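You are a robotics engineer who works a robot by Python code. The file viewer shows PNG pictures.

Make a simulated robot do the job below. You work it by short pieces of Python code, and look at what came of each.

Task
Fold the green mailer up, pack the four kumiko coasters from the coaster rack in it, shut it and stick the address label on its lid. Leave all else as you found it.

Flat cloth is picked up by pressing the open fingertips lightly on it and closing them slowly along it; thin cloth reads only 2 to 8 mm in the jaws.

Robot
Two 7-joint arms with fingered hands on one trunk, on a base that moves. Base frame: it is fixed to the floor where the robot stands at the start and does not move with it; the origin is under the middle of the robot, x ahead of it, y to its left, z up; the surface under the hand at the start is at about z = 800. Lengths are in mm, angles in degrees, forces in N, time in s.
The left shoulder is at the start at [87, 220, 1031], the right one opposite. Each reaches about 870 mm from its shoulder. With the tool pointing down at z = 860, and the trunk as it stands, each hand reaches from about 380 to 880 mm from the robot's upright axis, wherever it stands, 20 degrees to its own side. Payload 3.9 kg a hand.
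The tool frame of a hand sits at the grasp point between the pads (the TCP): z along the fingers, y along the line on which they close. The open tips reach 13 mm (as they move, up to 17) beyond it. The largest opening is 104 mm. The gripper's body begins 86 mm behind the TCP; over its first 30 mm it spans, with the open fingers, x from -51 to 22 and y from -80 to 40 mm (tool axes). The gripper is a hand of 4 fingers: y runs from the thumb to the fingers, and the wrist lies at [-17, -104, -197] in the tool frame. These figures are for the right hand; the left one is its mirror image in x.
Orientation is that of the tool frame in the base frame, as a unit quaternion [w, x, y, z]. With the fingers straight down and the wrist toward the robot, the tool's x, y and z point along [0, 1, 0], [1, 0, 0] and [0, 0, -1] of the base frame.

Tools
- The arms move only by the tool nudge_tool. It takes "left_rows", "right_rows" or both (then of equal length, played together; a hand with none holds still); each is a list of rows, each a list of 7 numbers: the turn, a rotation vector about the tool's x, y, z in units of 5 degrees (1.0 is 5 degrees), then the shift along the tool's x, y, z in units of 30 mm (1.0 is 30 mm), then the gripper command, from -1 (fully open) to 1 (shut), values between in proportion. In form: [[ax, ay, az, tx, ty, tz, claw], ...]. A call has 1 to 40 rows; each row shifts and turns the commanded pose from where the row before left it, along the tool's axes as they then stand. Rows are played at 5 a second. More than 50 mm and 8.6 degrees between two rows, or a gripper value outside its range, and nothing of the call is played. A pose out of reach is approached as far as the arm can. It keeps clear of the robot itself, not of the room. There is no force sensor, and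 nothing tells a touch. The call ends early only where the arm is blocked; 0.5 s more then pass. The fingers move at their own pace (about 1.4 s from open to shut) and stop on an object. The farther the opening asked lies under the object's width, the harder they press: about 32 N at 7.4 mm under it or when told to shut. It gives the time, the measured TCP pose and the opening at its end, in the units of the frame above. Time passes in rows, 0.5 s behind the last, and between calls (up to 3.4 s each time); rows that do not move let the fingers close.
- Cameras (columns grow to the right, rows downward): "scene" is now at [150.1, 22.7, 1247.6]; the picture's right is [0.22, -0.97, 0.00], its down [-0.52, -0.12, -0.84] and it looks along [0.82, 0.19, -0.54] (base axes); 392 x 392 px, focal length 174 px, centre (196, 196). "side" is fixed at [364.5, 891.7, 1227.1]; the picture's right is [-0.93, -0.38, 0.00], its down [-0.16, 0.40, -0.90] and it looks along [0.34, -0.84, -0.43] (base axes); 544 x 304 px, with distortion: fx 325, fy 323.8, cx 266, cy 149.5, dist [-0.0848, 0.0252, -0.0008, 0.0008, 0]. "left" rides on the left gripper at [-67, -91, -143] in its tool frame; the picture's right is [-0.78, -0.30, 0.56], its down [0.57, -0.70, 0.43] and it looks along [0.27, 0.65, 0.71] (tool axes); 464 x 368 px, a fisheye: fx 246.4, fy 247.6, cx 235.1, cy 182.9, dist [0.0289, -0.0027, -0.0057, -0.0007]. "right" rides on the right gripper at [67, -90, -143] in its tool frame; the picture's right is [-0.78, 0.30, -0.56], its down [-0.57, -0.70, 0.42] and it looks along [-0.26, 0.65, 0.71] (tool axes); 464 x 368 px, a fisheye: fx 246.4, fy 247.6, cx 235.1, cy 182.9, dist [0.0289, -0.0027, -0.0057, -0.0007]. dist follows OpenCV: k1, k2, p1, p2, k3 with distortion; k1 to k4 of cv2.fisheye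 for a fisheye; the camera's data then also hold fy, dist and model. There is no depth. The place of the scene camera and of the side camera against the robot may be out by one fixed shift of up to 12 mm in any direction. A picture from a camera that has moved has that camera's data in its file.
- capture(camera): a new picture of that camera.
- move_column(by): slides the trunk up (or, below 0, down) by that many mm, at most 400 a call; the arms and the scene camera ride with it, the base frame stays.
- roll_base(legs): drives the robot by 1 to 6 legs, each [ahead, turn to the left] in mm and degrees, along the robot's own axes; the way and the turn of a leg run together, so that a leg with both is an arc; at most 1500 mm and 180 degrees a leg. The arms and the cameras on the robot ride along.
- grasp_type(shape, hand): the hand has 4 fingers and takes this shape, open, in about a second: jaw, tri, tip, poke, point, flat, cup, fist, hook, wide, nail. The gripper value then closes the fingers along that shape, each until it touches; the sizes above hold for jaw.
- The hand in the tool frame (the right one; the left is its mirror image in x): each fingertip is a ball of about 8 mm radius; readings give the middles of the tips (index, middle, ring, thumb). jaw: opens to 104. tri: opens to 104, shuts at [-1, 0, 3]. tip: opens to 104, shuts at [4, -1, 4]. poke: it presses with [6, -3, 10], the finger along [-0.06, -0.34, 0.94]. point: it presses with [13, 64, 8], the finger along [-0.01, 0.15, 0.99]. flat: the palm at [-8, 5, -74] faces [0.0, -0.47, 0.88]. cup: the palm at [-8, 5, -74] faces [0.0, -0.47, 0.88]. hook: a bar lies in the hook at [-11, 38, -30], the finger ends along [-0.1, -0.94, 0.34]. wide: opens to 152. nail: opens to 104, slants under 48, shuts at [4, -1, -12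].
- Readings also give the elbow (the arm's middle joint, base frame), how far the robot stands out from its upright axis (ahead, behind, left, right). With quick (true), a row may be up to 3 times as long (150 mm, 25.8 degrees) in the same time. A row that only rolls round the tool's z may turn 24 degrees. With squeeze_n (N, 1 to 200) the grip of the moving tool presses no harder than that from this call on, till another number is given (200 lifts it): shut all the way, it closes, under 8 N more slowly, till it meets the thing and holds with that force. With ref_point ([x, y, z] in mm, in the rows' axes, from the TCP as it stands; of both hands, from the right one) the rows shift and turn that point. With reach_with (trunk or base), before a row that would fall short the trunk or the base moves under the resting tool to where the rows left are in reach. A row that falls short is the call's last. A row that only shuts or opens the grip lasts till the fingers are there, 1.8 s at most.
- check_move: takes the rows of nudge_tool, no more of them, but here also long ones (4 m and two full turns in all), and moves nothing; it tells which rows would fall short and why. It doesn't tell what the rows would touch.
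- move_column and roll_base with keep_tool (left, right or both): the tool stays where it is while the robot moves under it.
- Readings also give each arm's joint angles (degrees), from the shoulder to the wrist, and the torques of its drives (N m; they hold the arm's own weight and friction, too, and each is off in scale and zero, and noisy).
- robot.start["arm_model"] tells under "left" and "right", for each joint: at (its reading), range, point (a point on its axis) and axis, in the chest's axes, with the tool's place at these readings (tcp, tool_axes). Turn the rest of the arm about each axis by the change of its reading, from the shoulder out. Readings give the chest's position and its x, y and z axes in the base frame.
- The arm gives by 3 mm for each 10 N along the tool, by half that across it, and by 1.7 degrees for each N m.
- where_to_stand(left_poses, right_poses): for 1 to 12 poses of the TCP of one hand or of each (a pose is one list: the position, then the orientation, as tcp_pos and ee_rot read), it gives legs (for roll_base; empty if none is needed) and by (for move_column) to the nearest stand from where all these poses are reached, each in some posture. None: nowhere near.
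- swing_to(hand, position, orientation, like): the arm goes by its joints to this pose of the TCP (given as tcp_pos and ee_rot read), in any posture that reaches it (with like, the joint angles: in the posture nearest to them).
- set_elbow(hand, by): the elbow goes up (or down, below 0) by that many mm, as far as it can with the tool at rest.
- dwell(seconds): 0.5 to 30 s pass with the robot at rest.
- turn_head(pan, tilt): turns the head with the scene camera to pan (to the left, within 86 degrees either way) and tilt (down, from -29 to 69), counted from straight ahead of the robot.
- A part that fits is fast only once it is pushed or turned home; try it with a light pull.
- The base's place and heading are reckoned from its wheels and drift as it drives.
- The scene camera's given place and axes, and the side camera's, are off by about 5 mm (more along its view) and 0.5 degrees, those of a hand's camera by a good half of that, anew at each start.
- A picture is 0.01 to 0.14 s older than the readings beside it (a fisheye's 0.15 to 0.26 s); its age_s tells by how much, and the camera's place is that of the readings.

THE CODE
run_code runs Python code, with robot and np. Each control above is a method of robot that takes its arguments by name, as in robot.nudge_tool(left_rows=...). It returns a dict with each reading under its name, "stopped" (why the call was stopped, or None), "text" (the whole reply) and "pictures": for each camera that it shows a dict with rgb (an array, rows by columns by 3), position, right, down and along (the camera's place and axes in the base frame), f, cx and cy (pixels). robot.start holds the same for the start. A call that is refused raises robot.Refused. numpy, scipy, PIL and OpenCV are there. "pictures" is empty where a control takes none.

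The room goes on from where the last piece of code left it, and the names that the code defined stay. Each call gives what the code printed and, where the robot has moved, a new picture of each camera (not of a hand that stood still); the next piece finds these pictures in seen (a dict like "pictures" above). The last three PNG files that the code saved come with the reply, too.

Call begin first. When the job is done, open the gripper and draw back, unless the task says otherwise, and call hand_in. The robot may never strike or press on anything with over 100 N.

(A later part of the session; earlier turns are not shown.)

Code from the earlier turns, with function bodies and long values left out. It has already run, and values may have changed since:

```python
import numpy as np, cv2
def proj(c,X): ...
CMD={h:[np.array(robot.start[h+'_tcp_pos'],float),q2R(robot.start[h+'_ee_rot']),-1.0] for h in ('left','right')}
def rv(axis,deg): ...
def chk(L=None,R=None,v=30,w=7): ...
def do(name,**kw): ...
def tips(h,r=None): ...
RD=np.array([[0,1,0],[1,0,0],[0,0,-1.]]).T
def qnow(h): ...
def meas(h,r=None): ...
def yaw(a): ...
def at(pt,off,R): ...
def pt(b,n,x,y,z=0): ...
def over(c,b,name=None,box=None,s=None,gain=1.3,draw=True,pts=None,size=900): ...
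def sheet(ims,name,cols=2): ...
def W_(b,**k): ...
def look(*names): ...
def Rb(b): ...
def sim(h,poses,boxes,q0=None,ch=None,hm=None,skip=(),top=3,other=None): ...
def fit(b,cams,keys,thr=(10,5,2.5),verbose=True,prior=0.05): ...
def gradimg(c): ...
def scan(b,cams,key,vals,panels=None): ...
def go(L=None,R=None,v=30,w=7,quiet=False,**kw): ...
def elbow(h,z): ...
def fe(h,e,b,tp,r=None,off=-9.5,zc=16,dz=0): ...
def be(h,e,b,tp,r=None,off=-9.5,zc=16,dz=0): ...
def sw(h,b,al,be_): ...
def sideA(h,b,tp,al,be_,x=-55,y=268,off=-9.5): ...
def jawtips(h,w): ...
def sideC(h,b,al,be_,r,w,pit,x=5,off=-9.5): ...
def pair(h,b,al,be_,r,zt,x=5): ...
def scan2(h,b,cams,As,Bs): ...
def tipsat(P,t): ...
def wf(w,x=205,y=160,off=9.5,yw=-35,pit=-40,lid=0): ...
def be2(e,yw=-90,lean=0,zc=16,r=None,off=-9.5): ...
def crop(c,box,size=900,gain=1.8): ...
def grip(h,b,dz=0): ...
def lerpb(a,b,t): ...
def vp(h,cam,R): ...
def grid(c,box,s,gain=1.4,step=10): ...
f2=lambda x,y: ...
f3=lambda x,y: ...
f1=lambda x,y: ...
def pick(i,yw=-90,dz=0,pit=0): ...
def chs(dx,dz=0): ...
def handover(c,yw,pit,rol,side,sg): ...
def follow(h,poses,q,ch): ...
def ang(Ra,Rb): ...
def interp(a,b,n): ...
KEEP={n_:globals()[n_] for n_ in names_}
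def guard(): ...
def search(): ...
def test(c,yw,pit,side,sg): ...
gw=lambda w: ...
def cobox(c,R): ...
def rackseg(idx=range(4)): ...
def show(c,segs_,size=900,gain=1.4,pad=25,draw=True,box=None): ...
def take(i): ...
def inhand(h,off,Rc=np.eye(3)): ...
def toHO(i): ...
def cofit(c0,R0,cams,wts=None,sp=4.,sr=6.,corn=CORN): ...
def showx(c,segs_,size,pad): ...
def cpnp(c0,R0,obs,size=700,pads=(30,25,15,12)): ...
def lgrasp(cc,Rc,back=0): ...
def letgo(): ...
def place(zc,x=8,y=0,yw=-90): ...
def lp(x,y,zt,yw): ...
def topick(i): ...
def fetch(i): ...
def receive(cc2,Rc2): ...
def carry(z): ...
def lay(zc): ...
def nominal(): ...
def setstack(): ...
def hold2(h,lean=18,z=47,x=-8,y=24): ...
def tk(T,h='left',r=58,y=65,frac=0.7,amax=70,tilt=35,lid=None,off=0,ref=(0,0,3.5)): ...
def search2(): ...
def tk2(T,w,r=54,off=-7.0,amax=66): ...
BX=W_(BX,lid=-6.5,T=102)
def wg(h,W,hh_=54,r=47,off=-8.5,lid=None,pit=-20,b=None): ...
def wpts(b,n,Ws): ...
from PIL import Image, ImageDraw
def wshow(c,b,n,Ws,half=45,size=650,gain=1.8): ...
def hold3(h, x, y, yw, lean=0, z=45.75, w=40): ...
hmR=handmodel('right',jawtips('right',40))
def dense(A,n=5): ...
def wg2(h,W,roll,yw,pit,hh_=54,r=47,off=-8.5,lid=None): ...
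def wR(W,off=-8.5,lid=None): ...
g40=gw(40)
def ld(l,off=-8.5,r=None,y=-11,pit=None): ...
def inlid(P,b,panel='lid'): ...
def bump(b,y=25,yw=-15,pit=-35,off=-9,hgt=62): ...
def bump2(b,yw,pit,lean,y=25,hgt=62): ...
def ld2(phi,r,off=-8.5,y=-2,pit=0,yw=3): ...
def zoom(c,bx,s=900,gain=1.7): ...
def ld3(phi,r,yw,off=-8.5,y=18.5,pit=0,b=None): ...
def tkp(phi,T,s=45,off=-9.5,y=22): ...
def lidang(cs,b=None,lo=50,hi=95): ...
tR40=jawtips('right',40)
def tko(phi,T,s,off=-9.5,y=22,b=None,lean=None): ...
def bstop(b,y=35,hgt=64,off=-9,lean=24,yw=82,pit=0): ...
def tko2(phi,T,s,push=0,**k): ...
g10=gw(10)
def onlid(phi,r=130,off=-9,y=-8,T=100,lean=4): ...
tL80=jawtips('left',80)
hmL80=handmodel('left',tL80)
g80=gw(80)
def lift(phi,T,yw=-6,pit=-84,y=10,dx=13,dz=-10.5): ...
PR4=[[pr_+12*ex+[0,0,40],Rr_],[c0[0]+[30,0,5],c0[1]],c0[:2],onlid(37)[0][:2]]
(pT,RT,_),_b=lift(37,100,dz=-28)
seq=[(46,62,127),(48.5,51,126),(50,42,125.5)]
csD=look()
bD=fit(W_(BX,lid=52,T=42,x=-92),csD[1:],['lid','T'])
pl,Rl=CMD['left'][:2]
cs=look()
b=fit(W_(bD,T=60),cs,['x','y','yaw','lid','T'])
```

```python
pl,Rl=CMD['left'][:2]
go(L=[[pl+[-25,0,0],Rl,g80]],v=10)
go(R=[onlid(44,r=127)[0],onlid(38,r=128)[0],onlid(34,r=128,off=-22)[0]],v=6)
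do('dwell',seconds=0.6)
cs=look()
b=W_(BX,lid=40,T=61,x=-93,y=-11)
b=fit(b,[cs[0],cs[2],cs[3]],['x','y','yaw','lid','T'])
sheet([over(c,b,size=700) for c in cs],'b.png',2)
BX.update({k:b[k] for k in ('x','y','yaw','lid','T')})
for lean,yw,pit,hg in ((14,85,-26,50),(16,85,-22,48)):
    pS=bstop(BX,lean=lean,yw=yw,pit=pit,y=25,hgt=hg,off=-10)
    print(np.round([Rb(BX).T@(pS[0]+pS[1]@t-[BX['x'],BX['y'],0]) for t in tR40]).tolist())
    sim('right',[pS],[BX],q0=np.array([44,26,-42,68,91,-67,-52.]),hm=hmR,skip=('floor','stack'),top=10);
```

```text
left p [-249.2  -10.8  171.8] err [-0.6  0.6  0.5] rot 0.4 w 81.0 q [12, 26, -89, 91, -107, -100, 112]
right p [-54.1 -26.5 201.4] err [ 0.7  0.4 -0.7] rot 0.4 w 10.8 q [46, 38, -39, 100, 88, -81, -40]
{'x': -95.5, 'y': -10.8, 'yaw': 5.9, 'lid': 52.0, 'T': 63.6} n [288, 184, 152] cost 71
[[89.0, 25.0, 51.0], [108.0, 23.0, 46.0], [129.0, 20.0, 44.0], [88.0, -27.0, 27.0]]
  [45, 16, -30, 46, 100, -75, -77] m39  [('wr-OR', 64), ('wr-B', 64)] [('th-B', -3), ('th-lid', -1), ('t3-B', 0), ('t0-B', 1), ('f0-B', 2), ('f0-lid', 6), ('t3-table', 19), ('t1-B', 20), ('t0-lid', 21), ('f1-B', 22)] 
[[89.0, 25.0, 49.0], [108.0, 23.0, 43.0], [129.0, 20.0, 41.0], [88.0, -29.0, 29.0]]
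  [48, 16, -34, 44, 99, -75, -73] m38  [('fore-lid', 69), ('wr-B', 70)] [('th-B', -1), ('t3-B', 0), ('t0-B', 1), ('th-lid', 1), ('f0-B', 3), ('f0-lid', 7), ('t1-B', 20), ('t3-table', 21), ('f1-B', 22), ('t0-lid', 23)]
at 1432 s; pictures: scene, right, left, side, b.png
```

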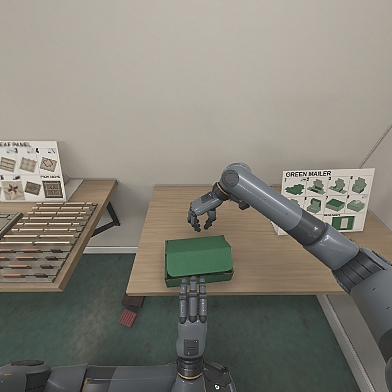

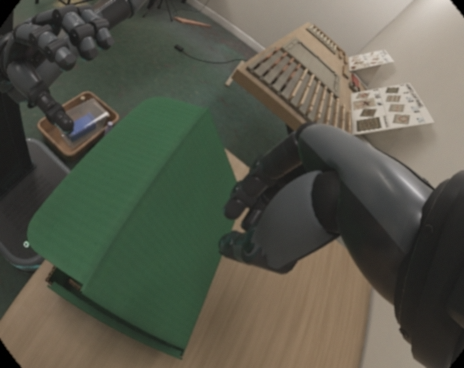

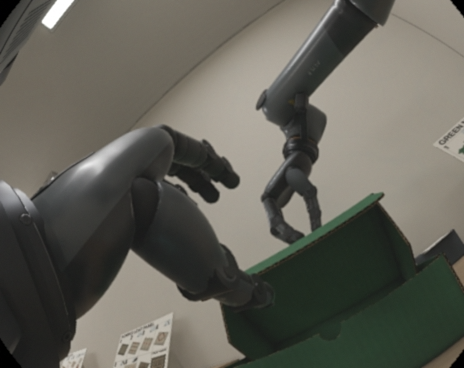

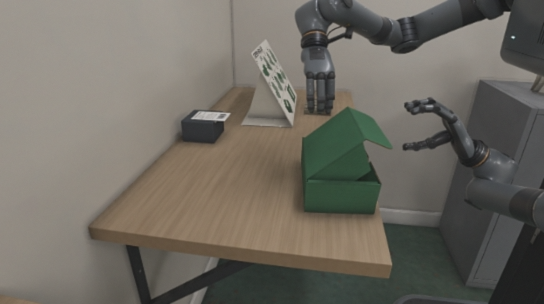

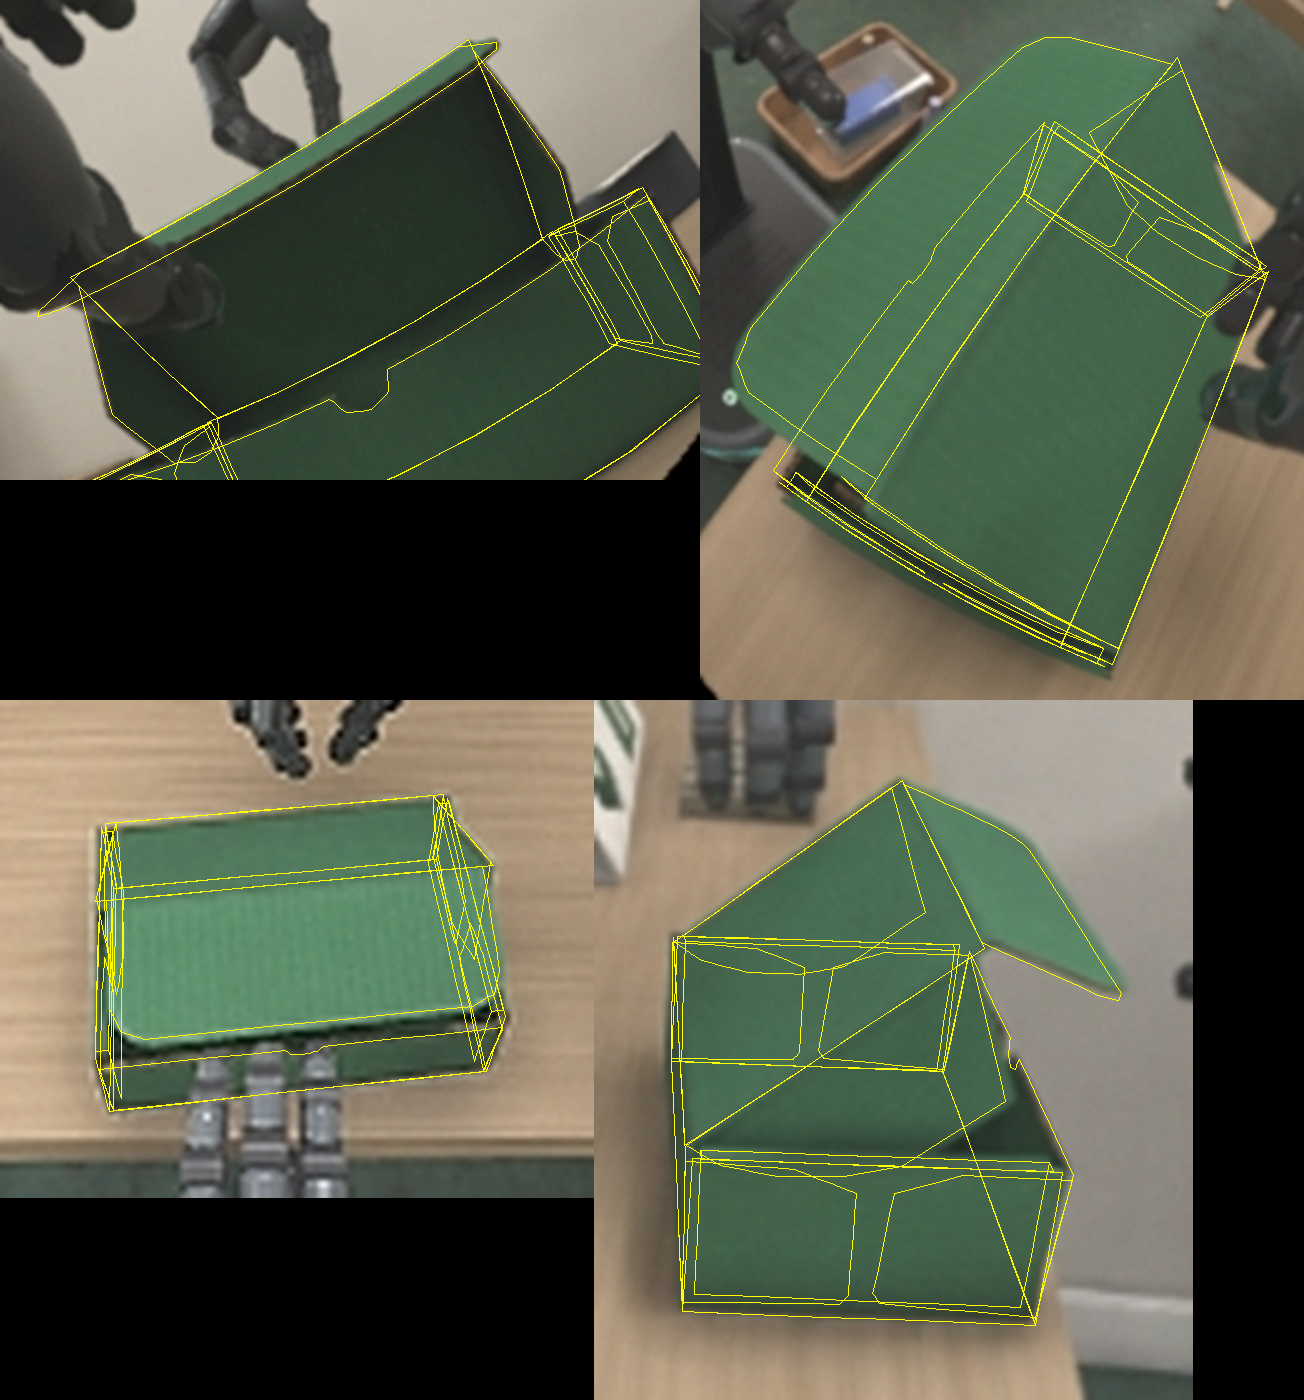

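```python
BX['T']=62
ex=Rb(BX)[:,0]
pS=bstop(BX,lean=16,yw=85,pit=-22,y=25,hgt=48,off=-10)
def pin(phi,T,off=-9.5,y=0,pit=-68,s=None,b=None):
    b=b or BX
    bb=W_(b,lid=phi+90-b['B'],T=T)
    s=np.interp(phi+T,[112,164],[59,51]) if s is None else s
    R=Rb(b)@yaw(-6)@rv([0,1,0],pit)@RD
    return [at(pt(bb,'T',305.6+s,y,off),tL80[3],R),R,g80],bb
A=[pin(50,62,off=-25)]+[pin(f,T) for f,T in ((50,62),(52,75),(55,88),(58,95),(62,97),(66,98))]
sim('left',[a[0] for a in A],[a[1] for a in A],q0=qnow('left'),hm=hmL80,skip=('floor','stack'),top=4);
pr_,Rr_=CMD['right'][:2]
PR5=[[pS[0]+20*ex+[0,0,75],pS[1]],[pS[0]+16*ex,pS[1]],[pS[0]+3*ex,pS[1]]]
r=chk(R=[a+[g40] for a in PR5])
if 'every row is in reach' in r['text']:
    go(R=[a+[g40] for a in PR5[:2]],v=14,w=4); go(R=[PR5[2]+[g40]],v=4)
    a0=A[0][0]; pl,Rl=CMD['left'][:2]
    go(L=[[np.array([pl[0],a0[0][1],a0[0][2]]),a0[1],g80],a0],v=10)
    cs=look(); sheet([over(c,BX,size=700) for c in cs],'b.png',2)
    print(np.round((tips('left')-meas('left')[0])@meas('left')[1],1),tL80)
```

```text
[2, 26, -72, 108, -97, -75, 100] m35  [('fore-T', 138), ('wr-T', 151)] [('t3-T', 16), ('th-T', 23), ('t3-lid', 55), ('th-lid', 62)] 
  [0, 25, -69, 106, -100, -73, 103] m38  [('fore-T', 135), ('wr-T', 143)] [('t3-T', 0), ('th-T', 7), ('t3-lid', 50), ('th-lid', 56)] 
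  [0, 24, -69, 102, -101, -73, 106] m41  [('fore-T', 135), ('fore-F', 145)] [('t3-T', 0), ('th-T', 8), ('t3-lid', 48), ('th-lid', 52)] 
  [1, 24, -69, 99, -101, -73, 109] m41  [('fore-F', 138), ('fore-T', 138)] [('t3-T', 0), ('th-T', 9), ('t1-lid', 42), ('t1-T', 42)] 
  [1, 24, -69, 96, -101, -73, 111] m41  [('fore-table', 133), ('fore-F', 134)] [('t3-T', 0), ('th-T', 8), ('t3-F', 32), ('th-F', 36)] 
  [2, 23, -69, 94, -101, -74, 113] m40  [('fore-table', 129), ('fore-F', 135)] [('t3-T', 0), ('th-T', 8), ('t3-F', 21), ('th-F', 25)] 
  [2, 23, -69, 92, -102, -75, 114] m40  [('fore-table', 127), ('fore-F', 136)] [('t3-T', 0), ('th-T', 8), ('t3-F', 12), ('th-F', 15)] 
every row is in reach
right fingertips at the last pose, as now bent (base frame): [[556.0, 210.0, 843.0], [574.0, 213.0, 838.0], [594.0, 216.0, 836.0], [567.0, 186.0, 833.0]]
right p [12.7 -2.  41.7] err [-0.9  0.7  1.1] rot 0.4 w 39.0 q [58, 10, -31, 23, 101, -78, -83]
right p [ 1.3 -2.4 40.1] err [ 0.6  1.6 -0.5] rot 0.2 w 39.0 q [49, 16, -34, 42, 101, -75, -75]
left p [-177.4  -20.5  223.1] err [ 0.2  0.5 -0.1] rot 0.3 w 81.0 q [13, 29, -81, 109, -89, -85, 100]
[[-11.3  46.9   3.4]
 [ 10.2  48.3   3.8]
 [ 33.7  47.5  -0.6]
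 [  0.  -49.1   2.7]] [[-10.84615385  48.           4.        ]
 [ 11.          48.           4.        ]
 [ 33.84615385  48.           0.5       ]
 [ -0.         -48.5          2.5       ]]
at 1441 s; pictures: scene, right, left, side, b.png
```

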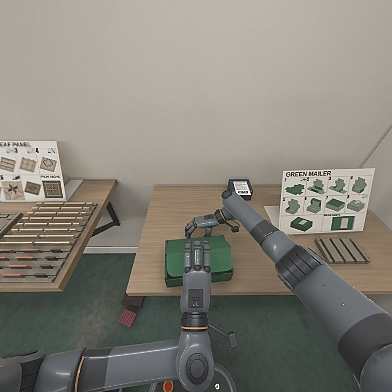

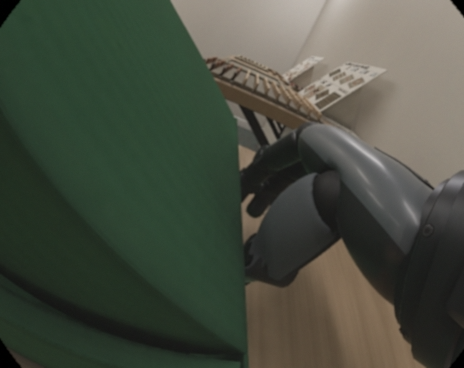

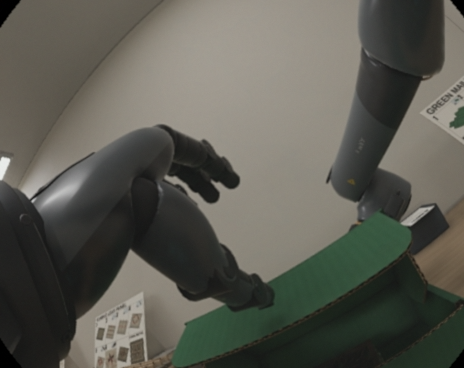

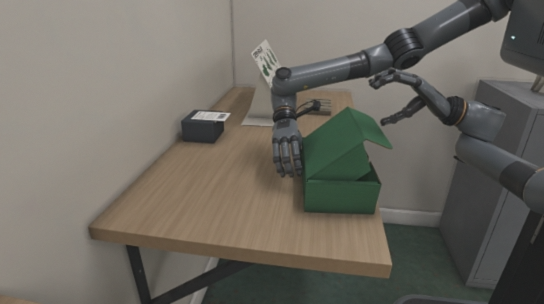

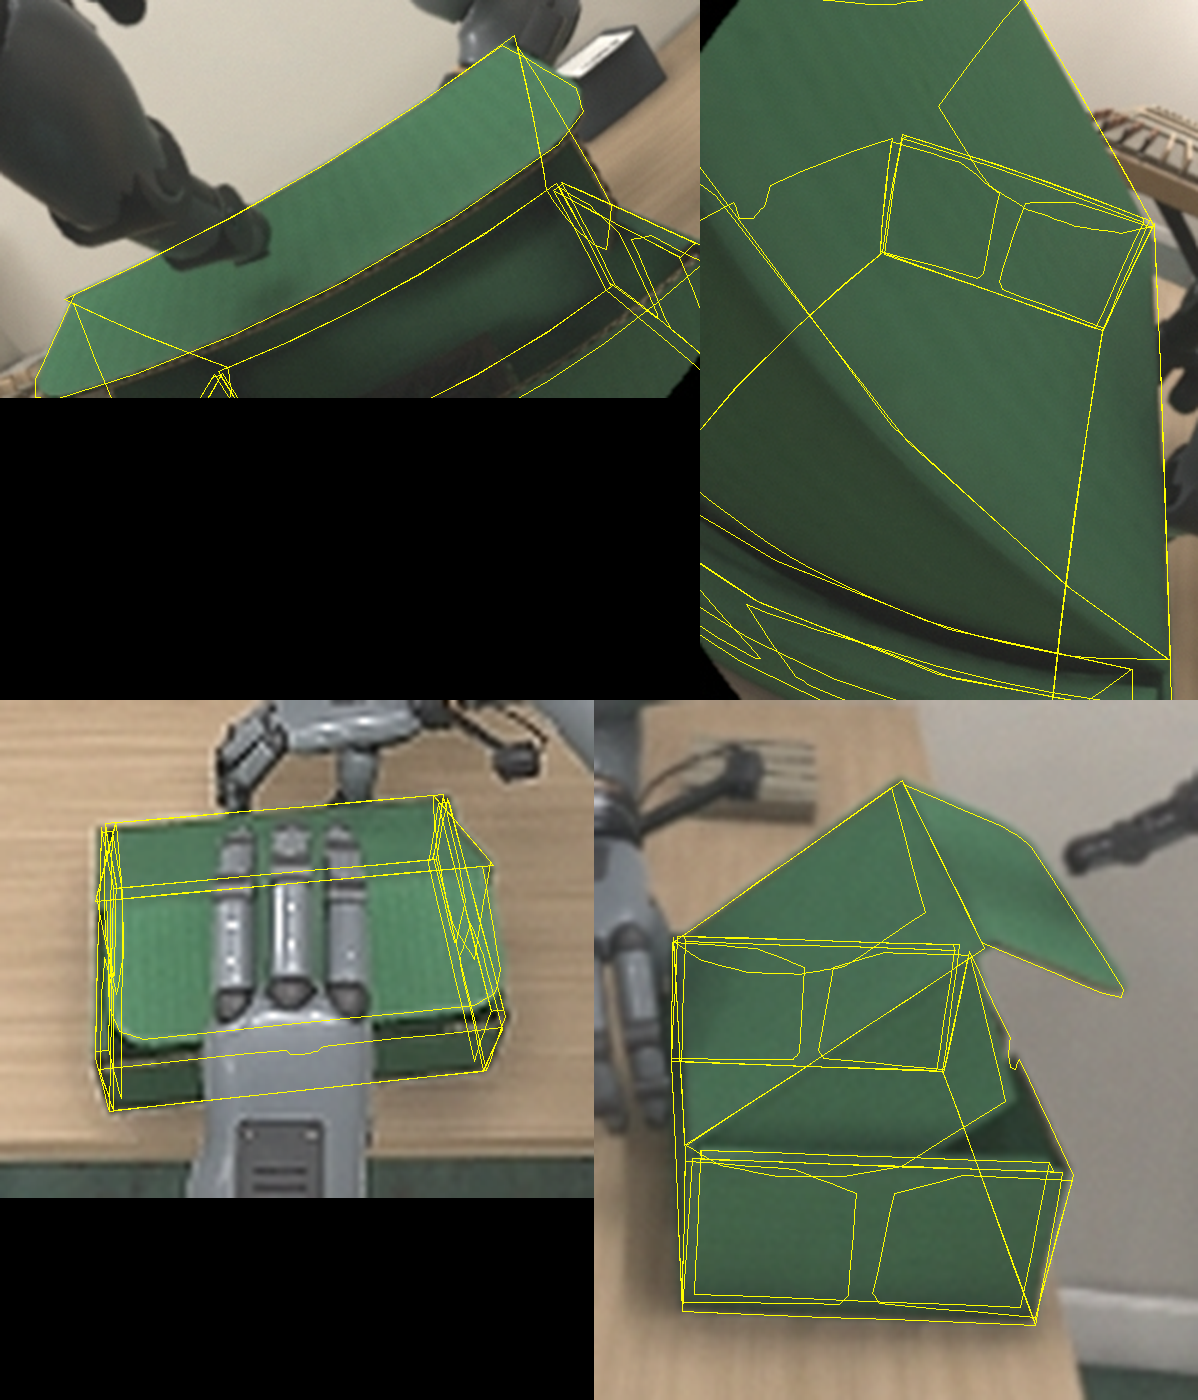

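```python
go(R=[[pS[0]+0.5*ex,pS[1],g40]],v=2)
go(L=[pin(50,62,off=-12)[0]],v=5)
go(L=[pin(f,T)[0] for f,T in ((50,63),(51,70),(53,78),(55,86))],v=3)
cs=look()
b=W_(BX,lid=57,T=86)
b=fit(b,[cs[0],cs[2],cs[3]],['x','yaw','lid','T'])
print(inlid(tips('left')[3:],b), np.round((tips('left')-meas('left')[0])@meas('left')[1],1)[3])
sheet([over(c,b,size=700) for c in cs],'b.png',2)
```

```text
right p [-2.4 -2.7 41.2] err [-0.6  1.6  0.6] rot 0.3 w 38.9 q [48, 16, -35, 44, 101, -75, -74]
left p [-174.2  -21.2  210.3] err [-1.6 -0.7 -0.8] rot 0.3 w 81.0 q [13, 28, -81, 106, -89, -85, 102]
left p [-165.2  -19.6  175.4] err [-2.1 -0.1  0. ] rot 0.3 w 76.7 q [13, 28, -81, 100, -89, -85, 108]
{'x': -93.5, 'yaw': 6.4, 'lid': 56.8, 'T': 94.5} n [327, 144, 104] cost 86
[[165.7   1.1  56.9]] [  0.2 -49.    2.8]
at 1446 s; pictures: scene, left, side, b.png
```

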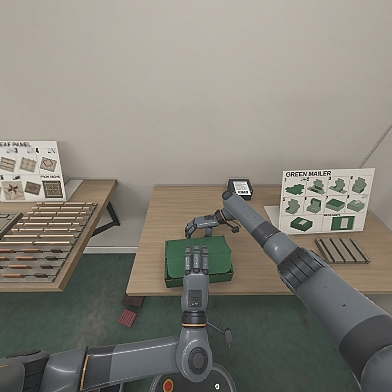

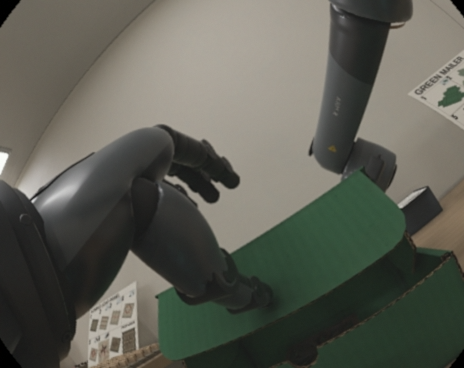

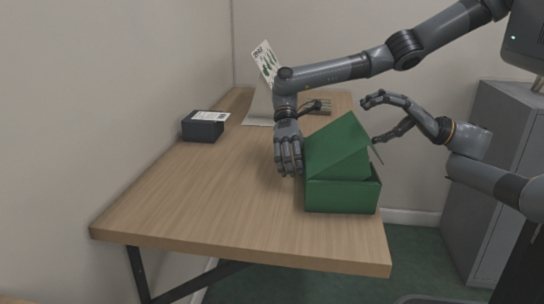

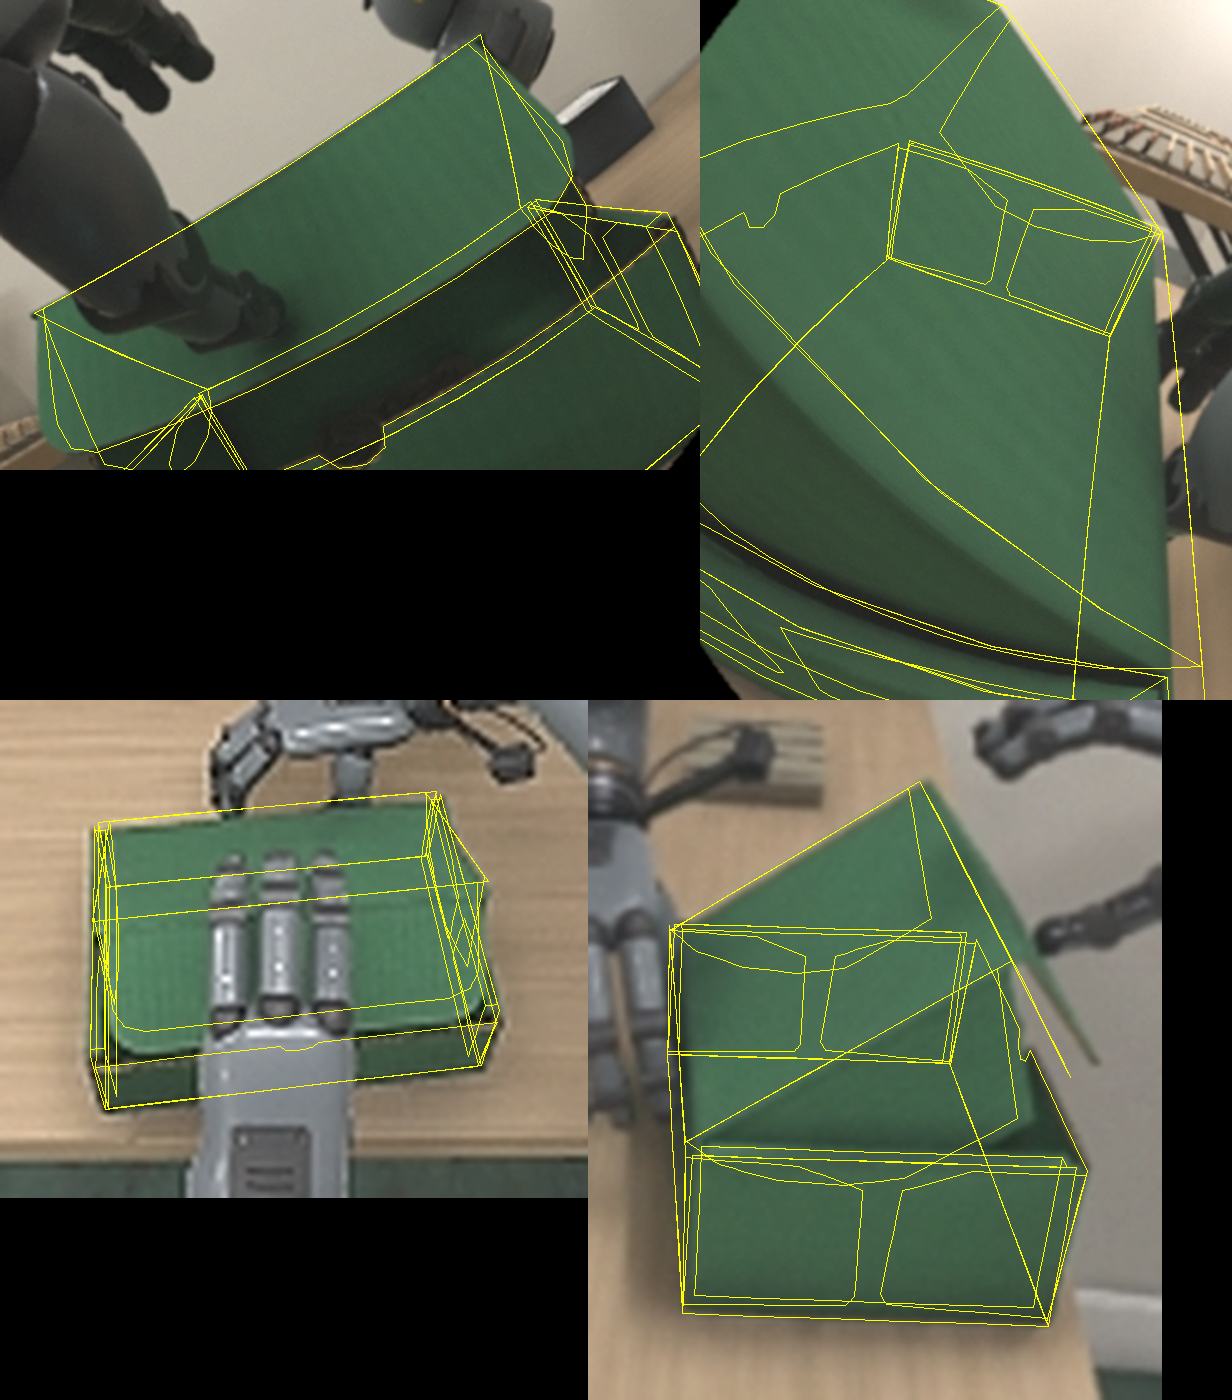

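```python
go(L=[pin(f,T)[0] for f,T in ((57,91),(59,95),(60.5,97))],v=3)
cs=look()
b=W_(BX,lid=60,T=96,B=90.5)
b['lid']=scan(b,[cs[0],cs[3]],'lid',np.arange(55,66,.5))
print(b)
def mark(c,bx,P,s=900,gain=1.7):
    im=zoom(c,bx,s,gain); k=im.size[0]/(bx[2]-bx[0]); d=ImageDraw.Draw(im)
    for n,p in P:
        u,v=np.ravel(proj(c,np.array(p))); u=(u+.5-bx[0])*k; v=(v+.5-bx[1])*k
        d.ellipse([u-2,v-2,u+2,v+2],fill=(255,255,0)); d.text((u+4,v),str(n),fill=(255,60,60))
    return im
KEEP['mark']=mark
P=[(T,pt(W_(b,T=T),'T',368,102,0)) for T in (88,92,96,100,104)]+[('F%d'%F,pt(W_(b,F=F),'F',-156,119,0)) for F in (82,86,90)]+[('ap',pt(b,'lid',305.6,110,0))]
sheet([mark(cs[3],(345,130,395,195),P),zoom(cs[0],(150,160,464,368))],'a.png',2)
sheet([over(c,b,size=700) for c in cs],'b.png',2)
```

```text
left p [-157.8  -18.8  155.4] err [-0.   0.2  0.1] rot 0.3 w 79.0 q [13, 27, -81, 95, -90, -85, 111]
lid best 60.0 per cam [np.float64(61.0), np.float64(59.5)]
{'x': -95.5213864428937, 'y': -10.811075266132681, 'yaw': 5.914366734508026, 'F': 86, 'pitch': 0, 'z': 0, 'B': 90.5, 'lid': 60.0, 'WL': 94, 'roll': 0, 'T': 96, 'WR': 95, 'FR': 90, 'BR': 90, 'FL': 90, 'BL': 90, 'OR': 90, 'SR': 90, 'IR': 90, 'OL': 90, 'SL': 90, 'IL': 90}
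at 1449 s; pictures: scene, left, side, a.png, b.png
```

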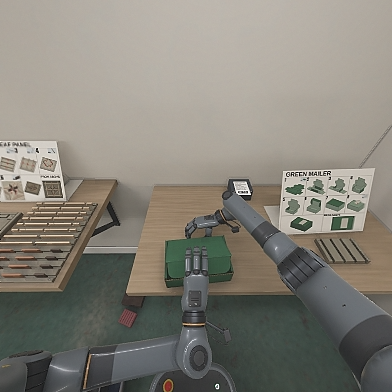

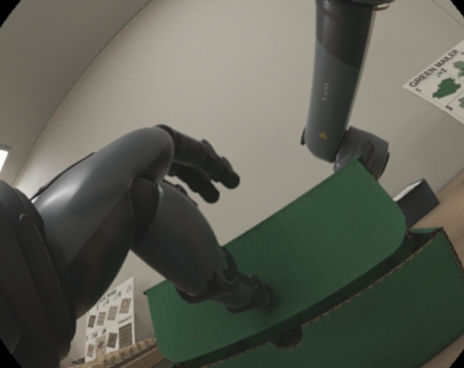

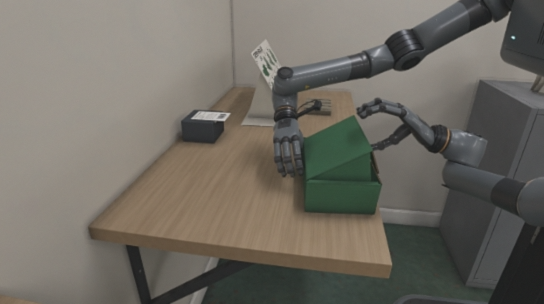

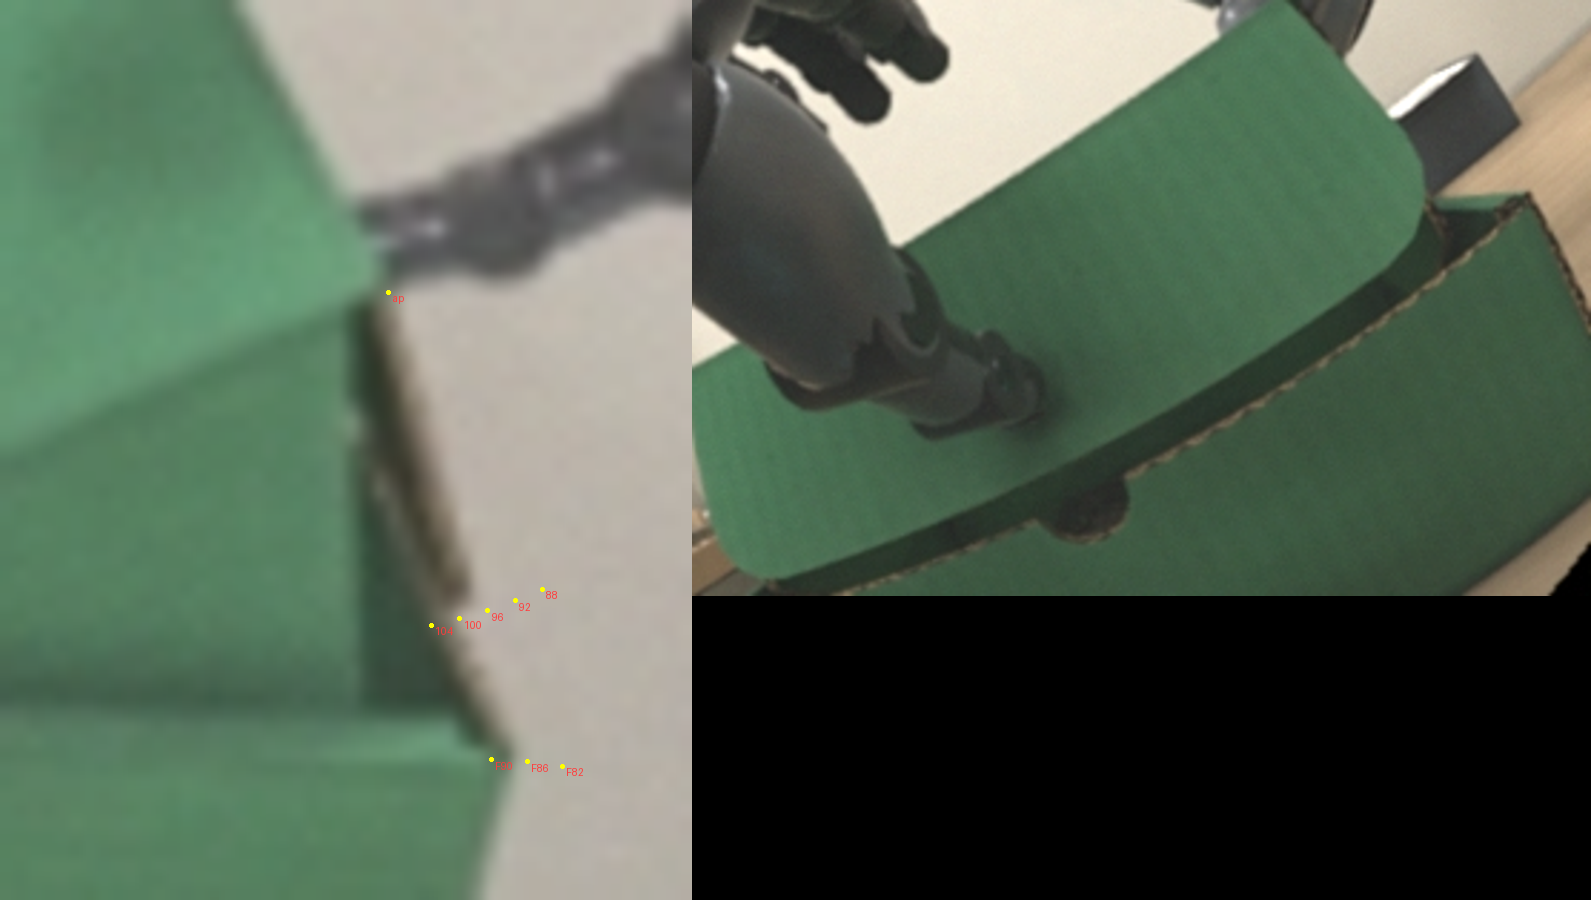

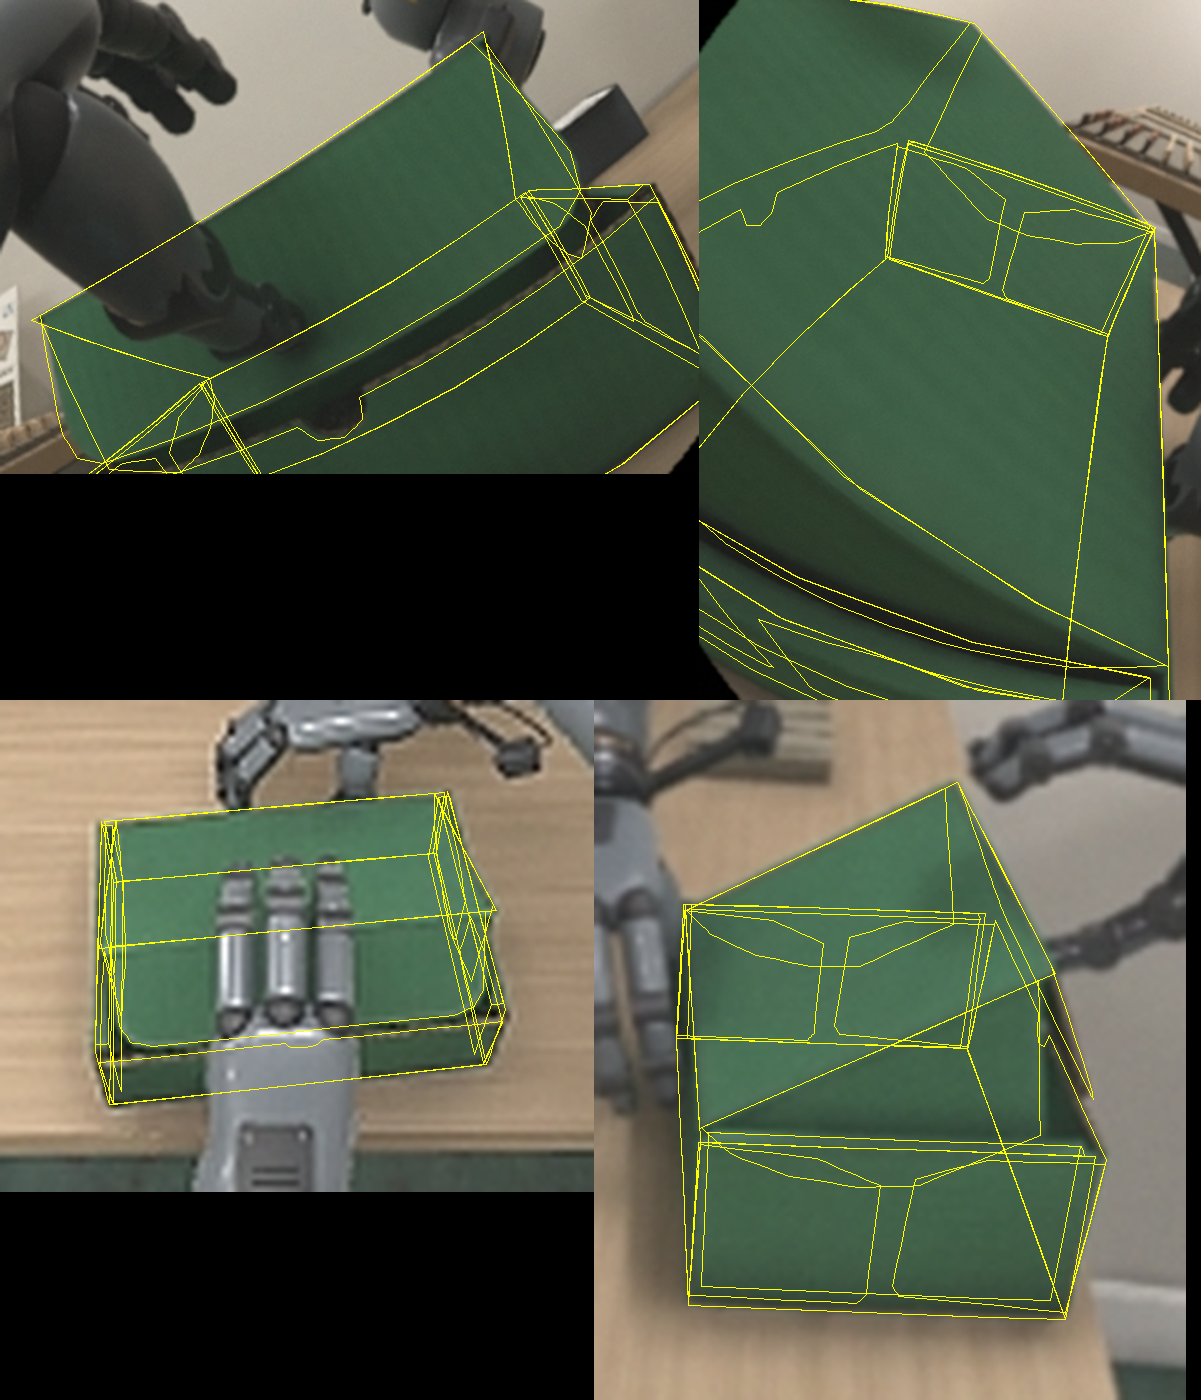

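```python
go(L=[pin(f,T)[0] for f,T in ((60.5,101),(63,101.5))],v=2)
cs=look()
b=W_(BX,lid=62.5,T=102,B=90.5,F=87.5)
P=[(T,pt(W_(b,T=T),'T',368,102,0)) for T in (96,100,104,108)]+[('F%d'%F,pt(W_(b,F=F),'F',-156,119,0)) for F in (82,86,90)]+[('ap',pt(b,'lid',305.6,110,0))]
sheet([mark(cs[3],(345,130,395,195),P),zoom(cs[0],(150,160,464,368),1100)],'a.png',2)
```

```text
left p [-156.4  -17.7  148.5] err [-1.4  0.9  1.2] rot 0.3 w 80.5 q [13, 26, -81, 94, -90, -85, 112]
at 1451 s; pictures: scene, left, side, a.png
```

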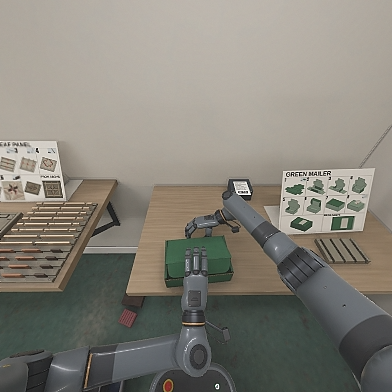

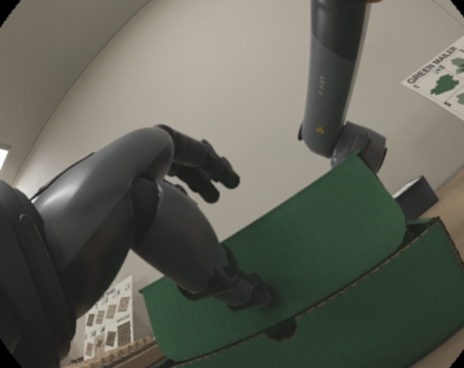

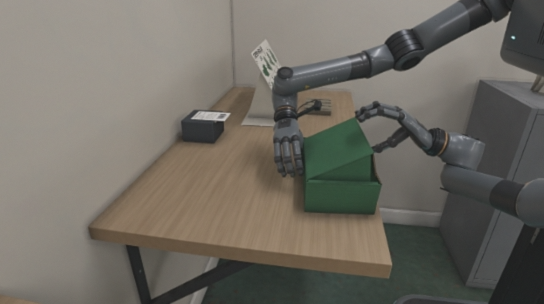

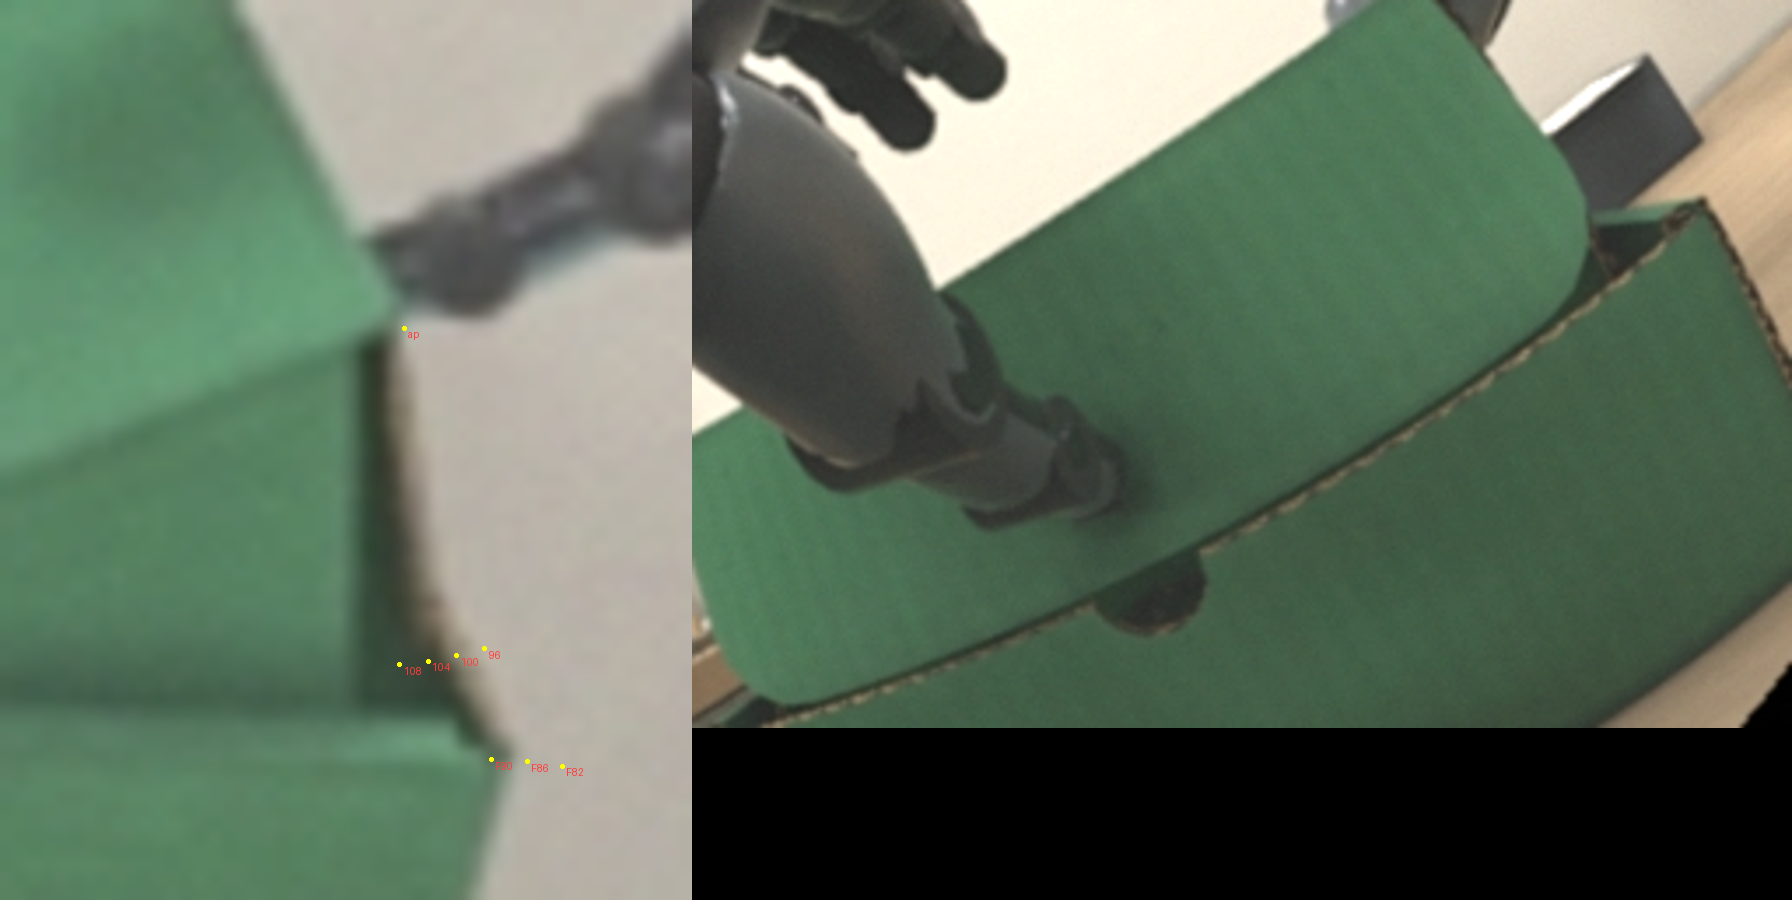

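```python
go(L=[pin(f,T)[0] for f,T in ((65,101.5),(67.5,101.5))],v=2)
cs=look()
b=W_(BX,lid=66.5,T=102,B=90.5,F=87.5)
P=[('F%d'%F,pt(W_(b,F=F),'F',-156,119,0)) for F in (82,86,90)]+[('ap',pt(b,'lid',305.6,110,0))]
sheet([mark(cs[3],(345,130,395,195),P),zoom(cs[0],(150,160,464,368),1100)],'a.png',2)
```

```text
left p [-157.4  -18.3  135.2] err [-1.2  0.4  0.2] rot 0.4 w 77.7 q [13, 26, -81, 91, -90, -85, 114]
at 1453 s; pictures: scene, left, side, a.png
```

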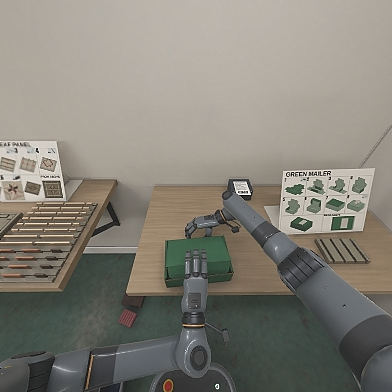

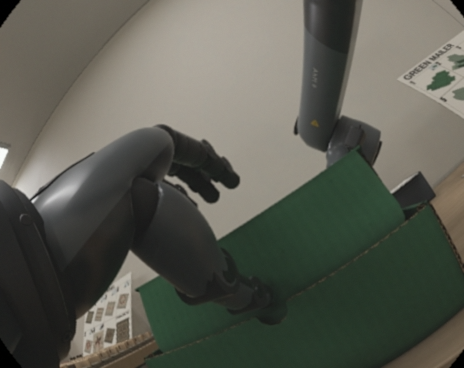

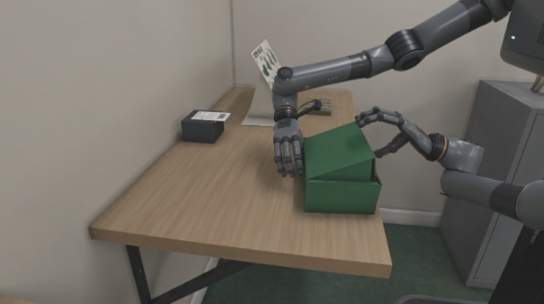

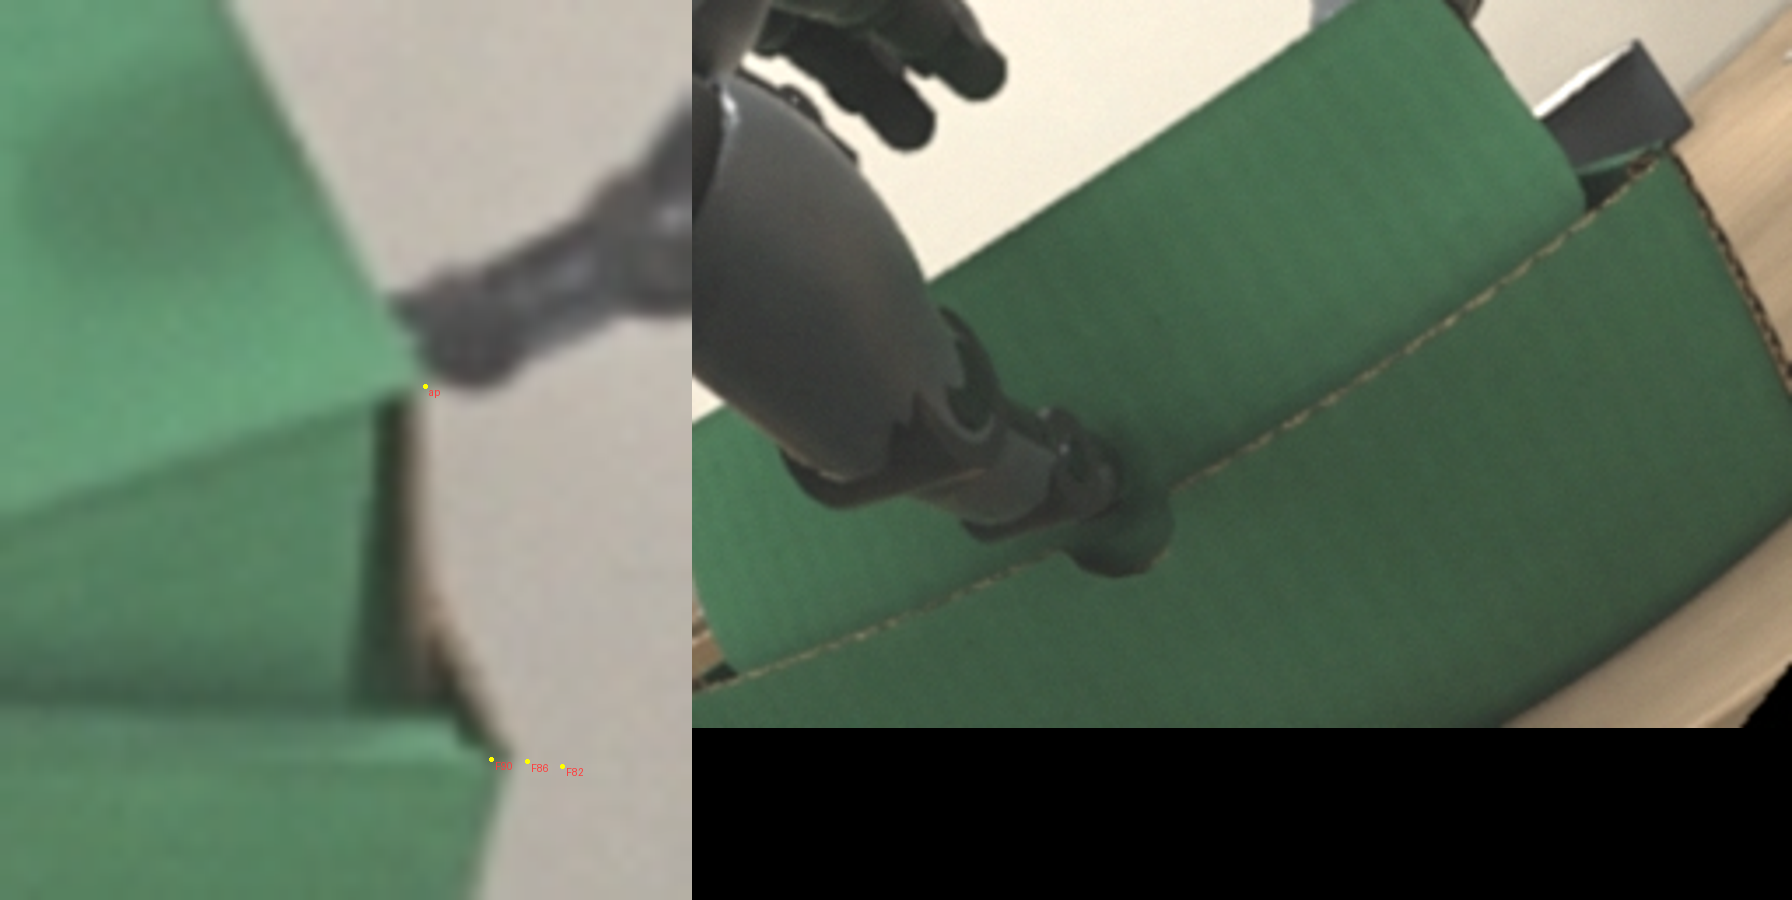

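```python
pl,Rl=CMD['left'][:2]
go(L=[[pl-8*ex+[0,0,-1],Rl,g80]],v=1.5)
go(L=[[pl-20*ex+[0,0,2],Rl,g80]],v=3)
cs=look()
sheet([mark(cs[3],(345,130,395,195),P),zoom(cs[0],(150,160,464,368),1100)],'a.png',2)
```

```text
left p [-165.8  -17.5  134. ] err [-1.7  2.1 -0. ] rot 0.3 w 81.1 q [12, 26, -81, 92, -91, -86, 114]
left p [-177.7  -18.2  136.8] err [-1.6  2.7 -0.2] rot 0.3 w 81.1 q [12, 26, -82, 93, -92, -87, 113]
at 1457 s; pictures: scene, left, side, a.png
```

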